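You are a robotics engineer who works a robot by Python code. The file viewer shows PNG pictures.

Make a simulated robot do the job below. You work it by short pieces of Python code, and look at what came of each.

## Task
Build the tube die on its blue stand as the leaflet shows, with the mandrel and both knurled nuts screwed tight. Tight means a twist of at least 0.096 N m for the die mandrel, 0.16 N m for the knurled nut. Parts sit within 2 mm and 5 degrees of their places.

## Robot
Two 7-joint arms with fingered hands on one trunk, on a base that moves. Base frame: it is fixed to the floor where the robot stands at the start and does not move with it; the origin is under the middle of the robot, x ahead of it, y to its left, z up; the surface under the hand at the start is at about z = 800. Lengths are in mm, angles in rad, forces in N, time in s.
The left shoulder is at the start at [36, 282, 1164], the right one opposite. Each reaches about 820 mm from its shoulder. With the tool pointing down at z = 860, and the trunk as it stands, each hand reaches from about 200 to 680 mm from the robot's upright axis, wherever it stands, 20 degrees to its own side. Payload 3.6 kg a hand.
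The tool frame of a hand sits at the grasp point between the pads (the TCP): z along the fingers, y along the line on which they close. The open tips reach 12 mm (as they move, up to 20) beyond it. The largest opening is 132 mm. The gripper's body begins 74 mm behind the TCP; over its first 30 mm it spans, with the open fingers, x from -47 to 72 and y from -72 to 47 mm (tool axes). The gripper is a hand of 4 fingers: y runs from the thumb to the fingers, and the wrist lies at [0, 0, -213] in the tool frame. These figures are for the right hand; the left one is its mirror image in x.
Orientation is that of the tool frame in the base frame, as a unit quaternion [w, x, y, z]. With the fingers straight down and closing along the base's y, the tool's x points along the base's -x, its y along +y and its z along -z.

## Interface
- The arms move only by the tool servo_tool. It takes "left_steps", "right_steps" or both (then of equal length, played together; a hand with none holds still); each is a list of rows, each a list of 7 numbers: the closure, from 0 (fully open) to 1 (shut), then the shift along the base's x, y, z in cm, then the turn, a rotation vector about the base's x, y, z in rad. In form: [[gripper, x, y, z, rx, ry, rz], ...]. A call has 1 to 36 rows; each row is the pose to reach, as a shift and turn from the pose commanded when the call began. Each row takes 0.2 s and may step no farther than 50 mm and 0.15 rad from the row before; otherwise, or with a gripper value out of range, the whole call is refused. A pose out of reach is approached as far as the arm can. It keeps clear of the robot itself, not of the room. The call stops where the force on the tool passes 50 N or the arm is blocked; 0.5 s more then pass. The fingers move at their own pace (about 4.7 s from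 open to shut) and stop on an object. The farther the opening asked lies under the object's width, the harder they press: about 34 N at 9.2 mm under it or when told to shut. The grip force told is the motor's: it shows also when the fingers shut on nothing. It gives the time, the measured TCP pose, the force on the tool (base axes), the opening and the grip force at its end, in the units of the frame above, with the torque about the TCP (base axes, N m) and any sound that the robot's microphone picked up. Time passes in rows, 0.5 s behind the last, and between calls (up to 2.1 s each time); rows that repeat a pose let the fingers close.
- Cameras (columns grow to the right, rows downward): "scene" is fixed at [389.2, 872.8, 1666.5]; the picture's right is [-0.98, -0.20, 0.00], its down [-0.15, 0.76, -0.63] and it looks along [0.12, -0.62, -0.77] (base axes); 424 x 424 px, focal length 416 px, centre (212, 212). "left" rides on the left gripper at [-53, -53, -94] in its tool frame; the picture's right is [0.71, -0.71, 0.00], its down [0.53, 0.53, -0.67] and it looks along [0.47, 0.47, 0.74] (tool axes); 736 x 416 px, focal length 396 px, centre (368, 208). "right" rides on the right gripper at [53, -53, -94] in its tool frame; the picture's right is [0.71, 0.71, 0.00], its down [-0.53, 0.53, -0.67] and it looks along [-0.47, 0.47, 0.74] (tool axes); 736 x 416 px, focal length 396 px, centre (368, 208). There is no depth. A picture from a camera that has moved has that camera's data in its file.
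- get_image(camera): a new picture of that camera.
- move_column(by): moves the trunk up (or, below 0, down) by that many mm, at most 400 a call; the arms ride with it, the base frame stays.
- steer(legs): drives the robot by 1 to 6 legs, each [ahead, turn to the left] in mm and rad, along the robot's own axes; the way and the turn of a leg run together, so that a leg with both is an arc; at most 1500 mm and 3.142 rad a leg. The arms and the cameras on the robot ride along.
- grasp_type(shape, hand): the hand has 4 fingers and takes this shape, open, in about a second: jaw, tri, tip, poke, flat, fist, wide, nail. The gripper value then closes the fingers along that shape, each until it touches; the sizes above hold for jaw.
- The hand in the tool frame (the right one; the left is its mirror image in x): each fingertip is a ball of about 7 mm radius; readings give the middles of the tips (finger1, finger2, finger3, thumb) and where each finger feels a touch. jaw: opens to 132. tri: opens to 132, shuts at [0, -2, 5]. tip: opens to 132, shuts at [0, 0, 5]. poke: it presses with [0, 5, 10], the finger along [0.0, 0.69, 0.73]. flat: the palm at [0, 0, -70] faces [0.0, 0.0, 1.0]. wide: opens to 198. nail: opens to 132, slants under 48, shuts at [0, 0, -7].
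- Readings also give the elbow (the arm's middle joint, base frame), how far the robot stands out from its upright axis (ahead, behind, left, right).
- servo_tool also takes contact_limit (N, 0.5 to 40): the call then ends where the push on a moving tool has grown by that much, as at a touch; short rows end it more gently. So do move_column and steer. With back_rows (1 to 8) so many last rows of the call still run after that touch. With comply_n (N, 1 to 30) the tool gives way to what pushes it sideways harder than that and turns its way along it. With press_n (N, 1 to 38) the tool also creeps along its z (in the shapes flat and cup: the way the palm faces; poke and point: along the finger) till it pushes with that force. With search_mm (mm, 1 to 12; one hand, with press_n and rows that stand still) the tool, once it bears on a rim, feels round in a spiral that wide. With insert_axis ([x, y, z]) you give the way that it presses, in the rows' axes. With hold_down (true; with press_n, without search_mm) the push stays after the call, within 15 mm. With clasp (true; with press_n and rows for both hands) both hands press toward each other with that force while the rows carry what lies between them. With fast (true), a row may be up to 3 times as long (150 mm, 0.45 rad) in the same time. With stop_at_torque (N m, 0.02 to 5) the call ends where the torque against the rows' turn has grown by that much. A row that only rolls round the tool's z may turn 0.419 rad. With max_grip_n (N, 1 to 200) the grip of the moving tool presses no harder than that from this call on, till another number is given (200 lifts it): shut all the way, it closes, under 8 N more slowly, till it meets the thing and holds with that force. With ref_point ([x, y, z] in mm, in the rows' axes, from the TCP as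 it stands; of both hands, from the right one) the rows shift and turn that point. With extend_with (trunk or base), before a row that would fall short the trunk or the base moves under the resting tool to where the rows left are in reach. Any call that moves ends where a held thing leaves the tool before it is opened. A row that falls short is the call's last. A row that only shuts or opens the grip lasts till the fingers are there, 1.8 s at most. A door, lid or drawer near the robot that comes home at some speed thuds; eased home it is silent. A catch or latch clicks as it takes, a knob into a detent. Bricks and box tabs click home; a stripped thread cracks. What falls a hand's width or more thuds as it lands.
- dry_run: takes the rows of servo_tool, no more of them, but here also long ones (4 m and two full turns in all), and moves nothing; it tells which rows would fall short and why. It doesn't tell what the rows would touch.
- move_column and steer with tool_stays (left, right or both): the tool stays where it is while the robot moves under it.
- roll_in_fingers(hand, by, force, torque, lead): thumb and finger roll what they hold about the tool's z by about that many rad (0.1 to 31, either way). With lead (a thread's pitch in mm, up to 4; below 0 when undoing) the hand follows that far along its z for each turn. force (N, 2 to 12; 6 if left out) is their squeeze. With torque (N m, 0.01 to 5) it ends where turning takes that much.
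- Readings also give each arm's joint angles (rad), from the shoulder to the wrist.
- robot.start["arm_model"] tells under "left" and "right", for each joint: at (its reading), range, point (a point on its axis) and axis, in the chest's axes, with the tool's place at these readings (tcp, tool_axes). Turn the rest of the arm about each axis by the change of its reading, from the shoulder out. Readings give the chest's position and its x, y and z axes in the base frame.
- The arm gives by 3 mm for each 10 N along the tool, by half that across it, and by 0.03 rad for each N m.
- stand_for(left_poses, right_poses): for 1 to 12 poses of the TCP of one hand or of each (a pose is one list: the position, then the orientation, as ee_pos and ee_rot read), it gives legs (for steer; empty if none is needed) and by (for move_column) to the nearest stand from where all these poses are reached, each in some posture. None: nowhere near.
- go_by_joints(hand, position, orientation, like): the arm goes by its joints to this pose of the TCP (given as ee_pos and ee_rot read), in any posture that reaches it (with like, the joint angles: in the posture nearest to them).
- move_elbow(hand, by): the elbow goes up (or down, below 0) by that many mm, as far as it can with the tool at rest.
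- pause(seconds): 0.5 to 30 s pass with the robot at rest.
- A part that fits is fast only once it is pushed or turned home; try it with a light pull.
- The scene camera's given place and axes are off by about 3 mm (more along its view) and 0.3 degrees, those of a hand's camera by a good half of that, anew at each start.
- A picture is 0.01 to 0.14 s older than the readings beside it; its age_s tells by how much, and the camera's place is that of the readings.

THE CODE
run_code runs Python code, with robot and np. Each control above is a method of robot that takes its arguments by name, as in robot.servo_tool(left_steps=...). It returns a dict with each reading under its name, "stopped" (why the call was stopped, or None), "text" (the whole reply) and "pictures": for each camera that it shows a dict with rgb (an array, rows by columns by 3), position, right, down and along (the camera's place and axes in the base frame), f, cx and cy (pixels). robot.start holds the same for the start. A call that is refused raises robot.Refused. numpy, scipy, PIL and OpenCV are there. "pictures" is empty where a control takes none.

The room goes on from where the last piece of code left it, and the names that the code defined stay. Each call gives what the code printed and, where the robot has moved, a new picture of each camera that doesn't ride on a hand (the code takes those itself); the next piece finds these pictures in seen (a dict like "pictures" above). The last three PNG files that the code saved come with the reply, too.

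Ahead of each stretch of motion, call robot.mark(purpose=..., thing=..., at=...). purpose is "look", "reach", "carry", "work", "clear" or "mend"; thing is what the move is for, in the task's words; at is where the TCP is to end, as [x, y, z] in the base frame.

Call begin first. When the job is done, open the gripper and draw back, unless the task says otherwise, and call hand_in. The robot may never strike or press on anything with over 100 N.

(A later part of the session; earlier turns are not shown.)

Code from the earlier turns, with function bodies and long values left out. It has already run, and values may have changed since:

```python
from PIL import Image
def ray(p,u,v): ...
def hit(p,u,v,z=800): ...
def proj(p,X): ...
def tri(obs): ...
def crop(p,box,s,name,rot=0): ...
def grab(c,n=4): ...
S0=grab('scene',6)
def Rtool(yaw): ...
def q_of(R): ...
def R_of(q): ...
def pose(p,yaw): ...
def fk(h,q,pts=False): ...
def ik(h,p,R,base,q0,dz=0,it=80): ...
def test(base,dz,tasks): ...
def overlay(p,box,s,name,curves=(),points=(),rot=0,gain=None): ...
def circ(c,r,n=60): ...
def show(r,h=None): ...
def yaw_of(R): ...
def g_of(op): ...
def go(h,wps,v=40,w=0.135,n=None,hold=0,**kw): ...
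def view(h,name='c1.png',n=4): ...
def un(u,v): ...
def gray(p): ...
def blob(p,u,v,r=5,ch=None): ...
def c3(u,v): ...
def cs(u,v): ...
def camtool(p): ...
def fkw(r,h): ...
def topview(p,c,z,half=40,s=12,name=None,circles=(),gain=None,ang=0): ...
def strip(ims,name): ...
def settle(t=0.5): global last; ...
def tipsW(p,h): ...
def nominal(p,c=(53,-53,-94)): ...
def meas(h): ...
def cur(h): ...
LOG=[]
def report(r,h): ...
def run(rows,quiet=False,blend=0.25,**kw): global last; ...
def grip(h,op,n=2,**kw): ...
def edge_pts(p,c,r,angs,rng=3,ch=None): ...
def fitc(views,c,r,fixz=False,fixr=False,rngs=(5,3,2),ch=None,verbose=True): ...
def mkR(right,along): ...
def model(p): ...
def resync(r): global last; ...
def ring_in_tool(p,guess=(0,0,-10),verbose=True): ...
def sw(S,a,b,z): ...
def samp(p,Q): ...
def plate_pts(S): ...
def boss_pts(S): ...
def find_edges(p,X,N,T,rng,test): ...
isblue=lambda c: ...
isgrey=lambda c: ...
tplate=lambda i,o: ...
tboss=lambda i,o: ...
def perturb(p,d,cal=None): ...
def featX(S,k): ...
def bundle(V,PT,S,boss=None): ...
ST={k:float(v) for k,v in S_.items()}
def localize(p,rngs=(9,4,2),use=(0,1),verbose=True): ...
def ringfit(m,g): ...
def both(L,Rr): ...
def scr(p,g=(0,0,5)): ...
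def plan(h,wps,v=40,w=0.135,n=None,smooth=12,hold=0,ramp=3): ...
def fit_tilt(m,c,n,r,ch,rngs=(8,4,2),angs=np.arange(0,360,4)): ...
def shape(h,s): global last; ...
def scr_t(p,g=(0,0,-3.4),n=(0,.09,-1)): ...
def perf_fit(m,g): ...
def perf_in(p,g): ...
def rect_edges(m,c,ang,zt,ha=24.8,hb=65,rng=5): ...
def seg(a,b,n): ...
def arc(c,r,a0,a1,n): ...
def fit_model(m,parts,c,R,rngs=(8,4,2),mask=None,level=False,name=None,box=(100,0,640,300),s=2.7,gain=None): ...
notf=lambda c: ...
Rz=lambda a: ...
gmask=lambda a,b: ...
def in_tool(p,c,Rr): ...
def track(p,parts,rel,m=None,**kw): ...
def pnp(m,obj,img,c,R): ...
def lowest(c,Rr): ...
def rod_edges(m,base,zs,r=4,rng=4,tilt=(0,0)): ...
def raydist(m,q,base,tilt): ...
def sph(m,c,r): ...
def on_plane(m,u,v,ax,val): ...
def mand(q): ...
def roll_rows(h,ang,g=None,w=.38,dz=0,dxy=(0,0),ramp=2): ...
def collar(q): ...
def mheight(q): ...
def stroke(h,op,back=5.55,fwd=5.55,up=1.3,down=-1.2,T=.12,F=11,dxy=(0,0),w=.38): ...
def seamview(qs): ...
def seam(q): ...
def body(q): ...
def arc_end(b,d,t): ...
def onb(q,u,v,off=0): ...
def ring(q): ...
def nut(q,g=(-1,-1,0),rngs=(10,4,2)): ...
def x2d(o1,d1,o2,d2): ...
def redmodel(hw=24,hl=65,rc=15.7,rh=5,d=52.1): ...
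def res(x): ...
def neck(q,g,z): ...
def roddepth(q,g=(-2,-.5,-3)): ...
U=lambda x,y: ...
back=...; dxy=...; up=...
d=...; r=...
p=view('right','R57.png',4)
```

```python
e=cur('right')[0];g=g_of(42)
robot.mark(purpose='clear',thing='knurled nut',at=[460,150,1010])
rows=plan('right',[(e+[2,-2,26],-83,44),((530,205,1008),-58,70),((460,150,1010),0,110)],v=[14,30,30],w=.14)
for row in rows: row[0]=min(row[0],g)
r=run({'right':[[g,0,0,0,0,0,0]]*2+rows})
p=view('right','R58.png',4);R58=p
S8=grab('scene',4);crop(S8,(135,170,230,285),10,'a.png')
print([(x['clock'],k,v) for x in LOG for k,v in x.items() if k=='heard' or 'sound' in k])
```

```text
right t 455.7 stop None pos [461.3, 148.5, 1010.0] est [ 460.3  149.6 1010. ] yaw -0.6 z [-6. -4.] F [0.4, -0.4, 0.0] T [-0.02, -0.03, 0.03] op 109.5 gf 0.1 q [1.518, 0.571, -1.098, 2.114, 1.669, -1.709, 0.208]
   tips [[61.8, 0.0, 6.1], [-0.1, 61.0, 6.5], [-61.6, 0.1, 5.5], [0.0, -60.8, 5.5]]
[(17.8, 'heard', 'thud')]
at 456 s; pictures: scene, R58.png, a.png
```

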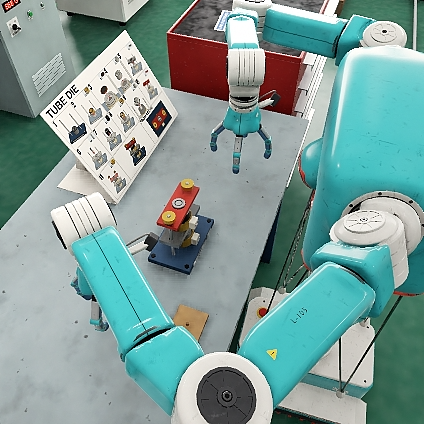

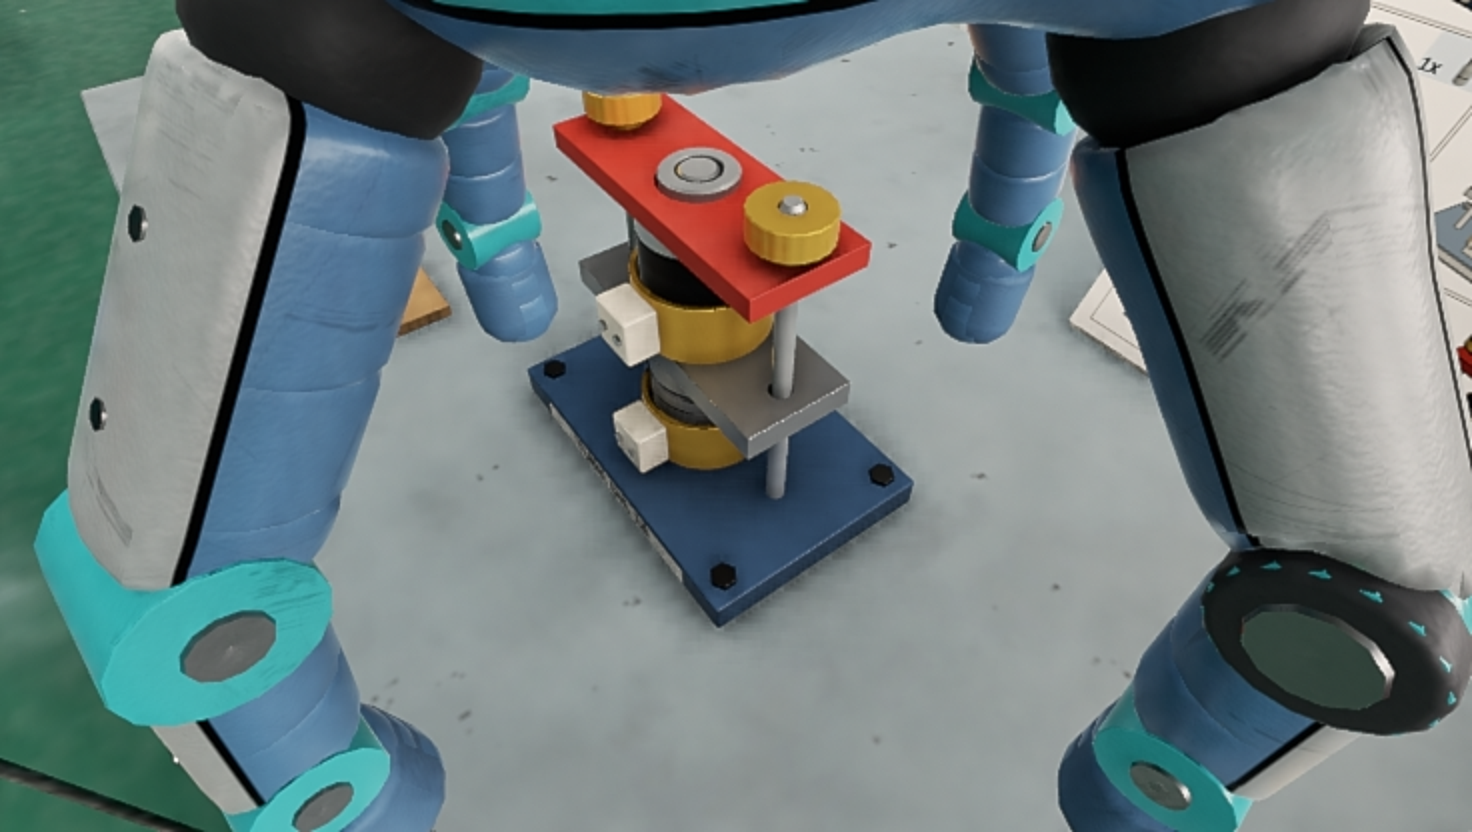

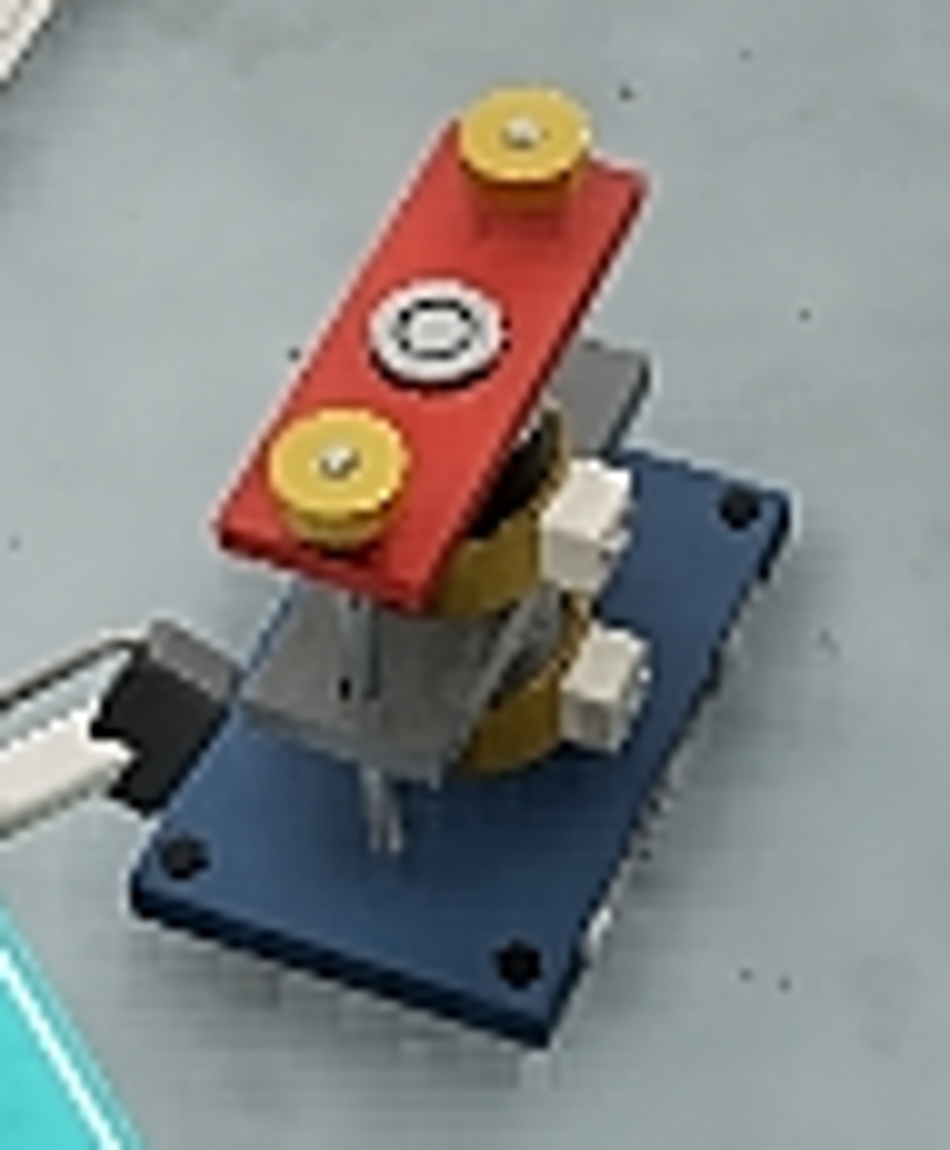

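```python
ml,off=localize(R58,use=(0,),rngs=(9,4,2))
def rect(a0,a1,b0,b1,z,n=14):
    t=np.linspace(0,1,n);return np.vstack([sw(ST,a0+(a1-a0)*t,b0,z),sw(ST,a0+(a1-a0)*t,b1,z),sw(ST,a0,b0+(b1-b0)*t,z),sw(ST,a1,b0+(b1-b0)*t,z)])
overlay(ml,(270,150,480,380),5.5,'a.png',[np.vstack([rect(-43,-28,-11,11,z,8) for z in (841.5,908)]),rect(-25,25,-65,65,882.3,24),rect(-25,25,-65,65,948.2,24)],rot=180)
W=Image.new('RGB',(1400,700));[W.paste(Image.fromarray(q['rgb']).resize((700,700),Image.BICUBIC),(700*i,0)) for i,q in enumerate((S0,S8))];W.save('b.png')
```

```text
loc [ 0.07 -0.58 -0.3  -0.82  0.23 -0.51] [22]
at 456 s; pictures: a.png, b.png
```

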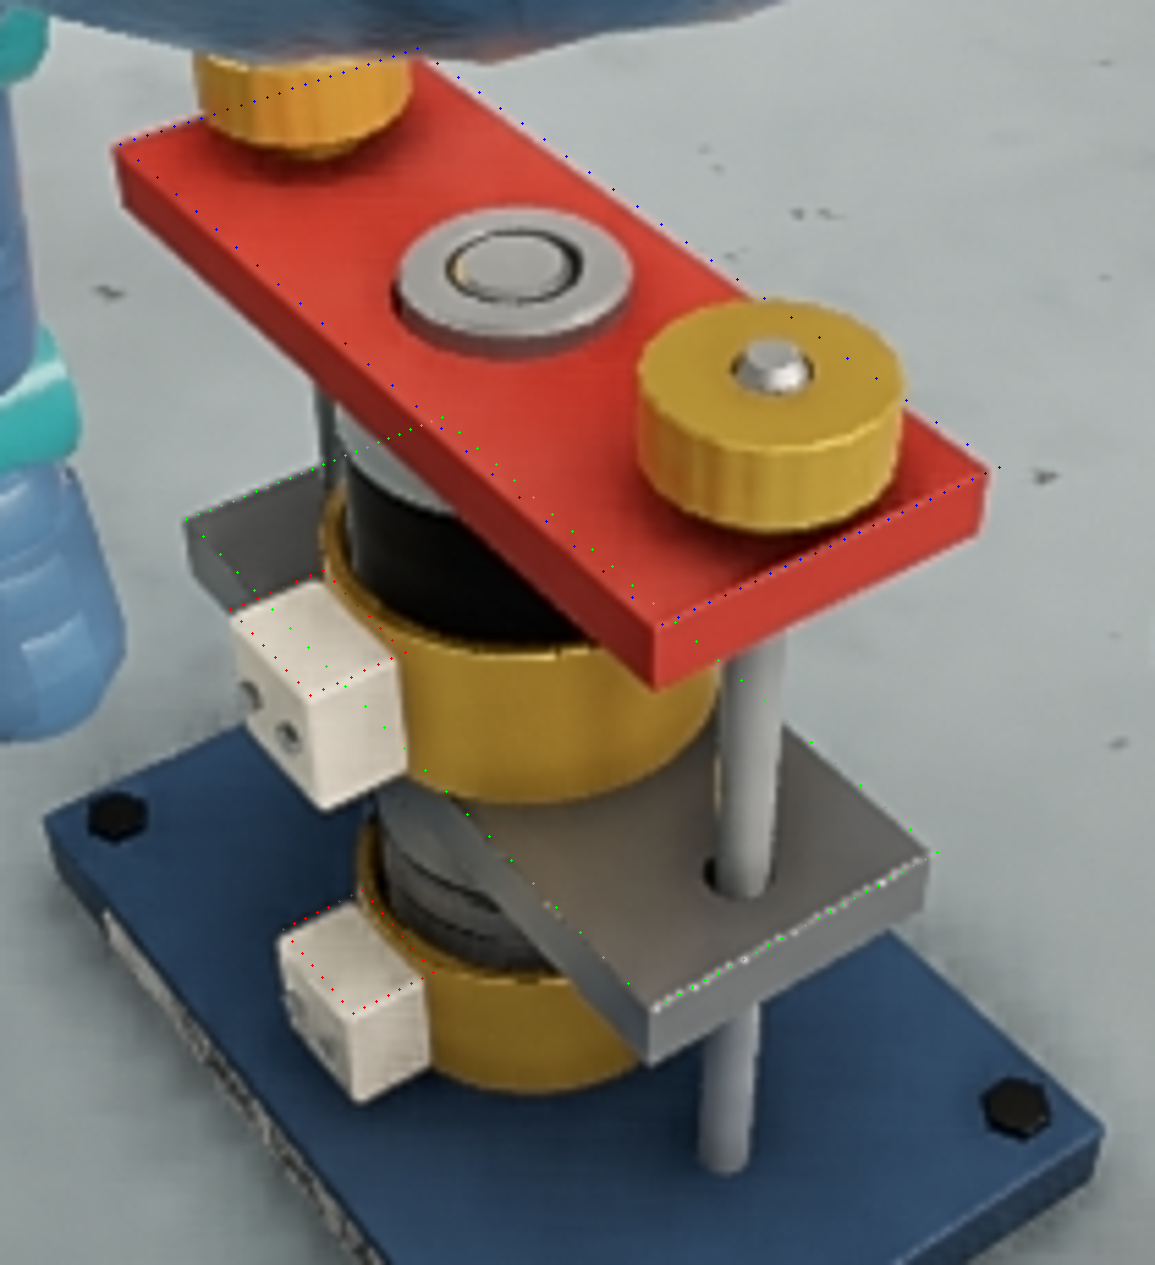

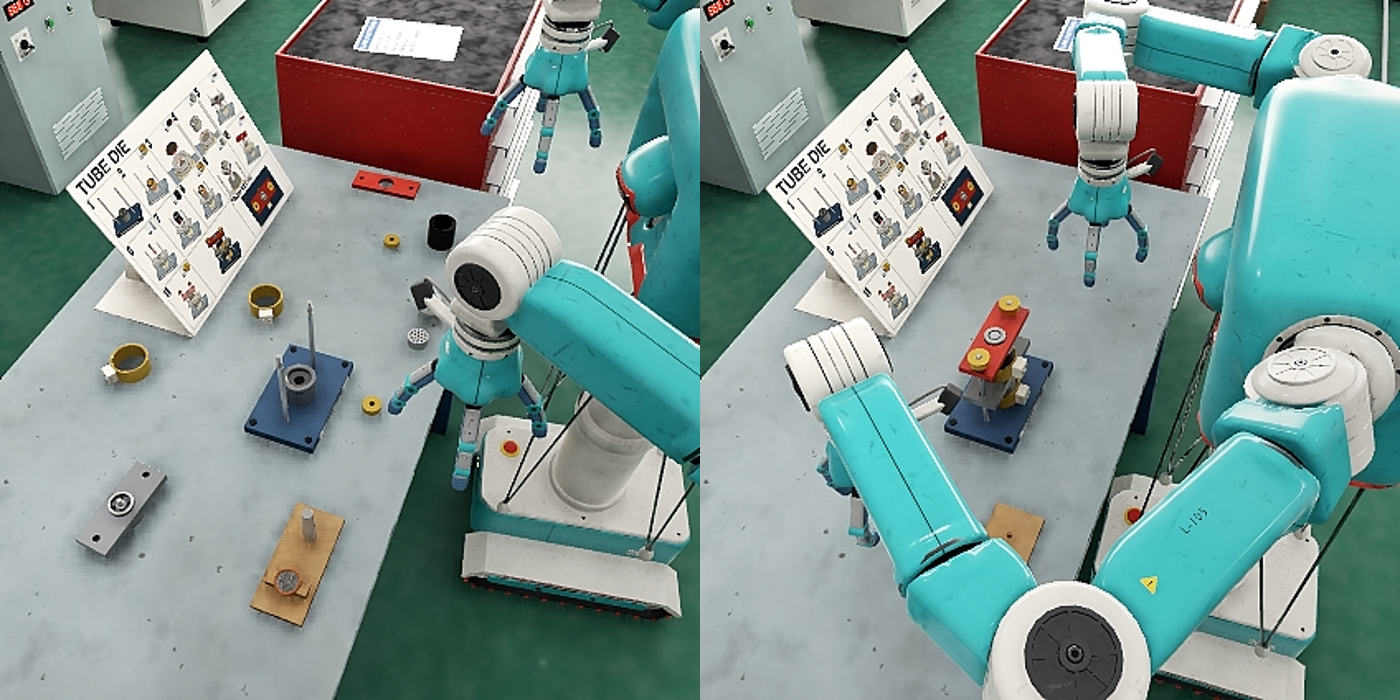

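Request:
hand_in()

```text
Handed in.
```

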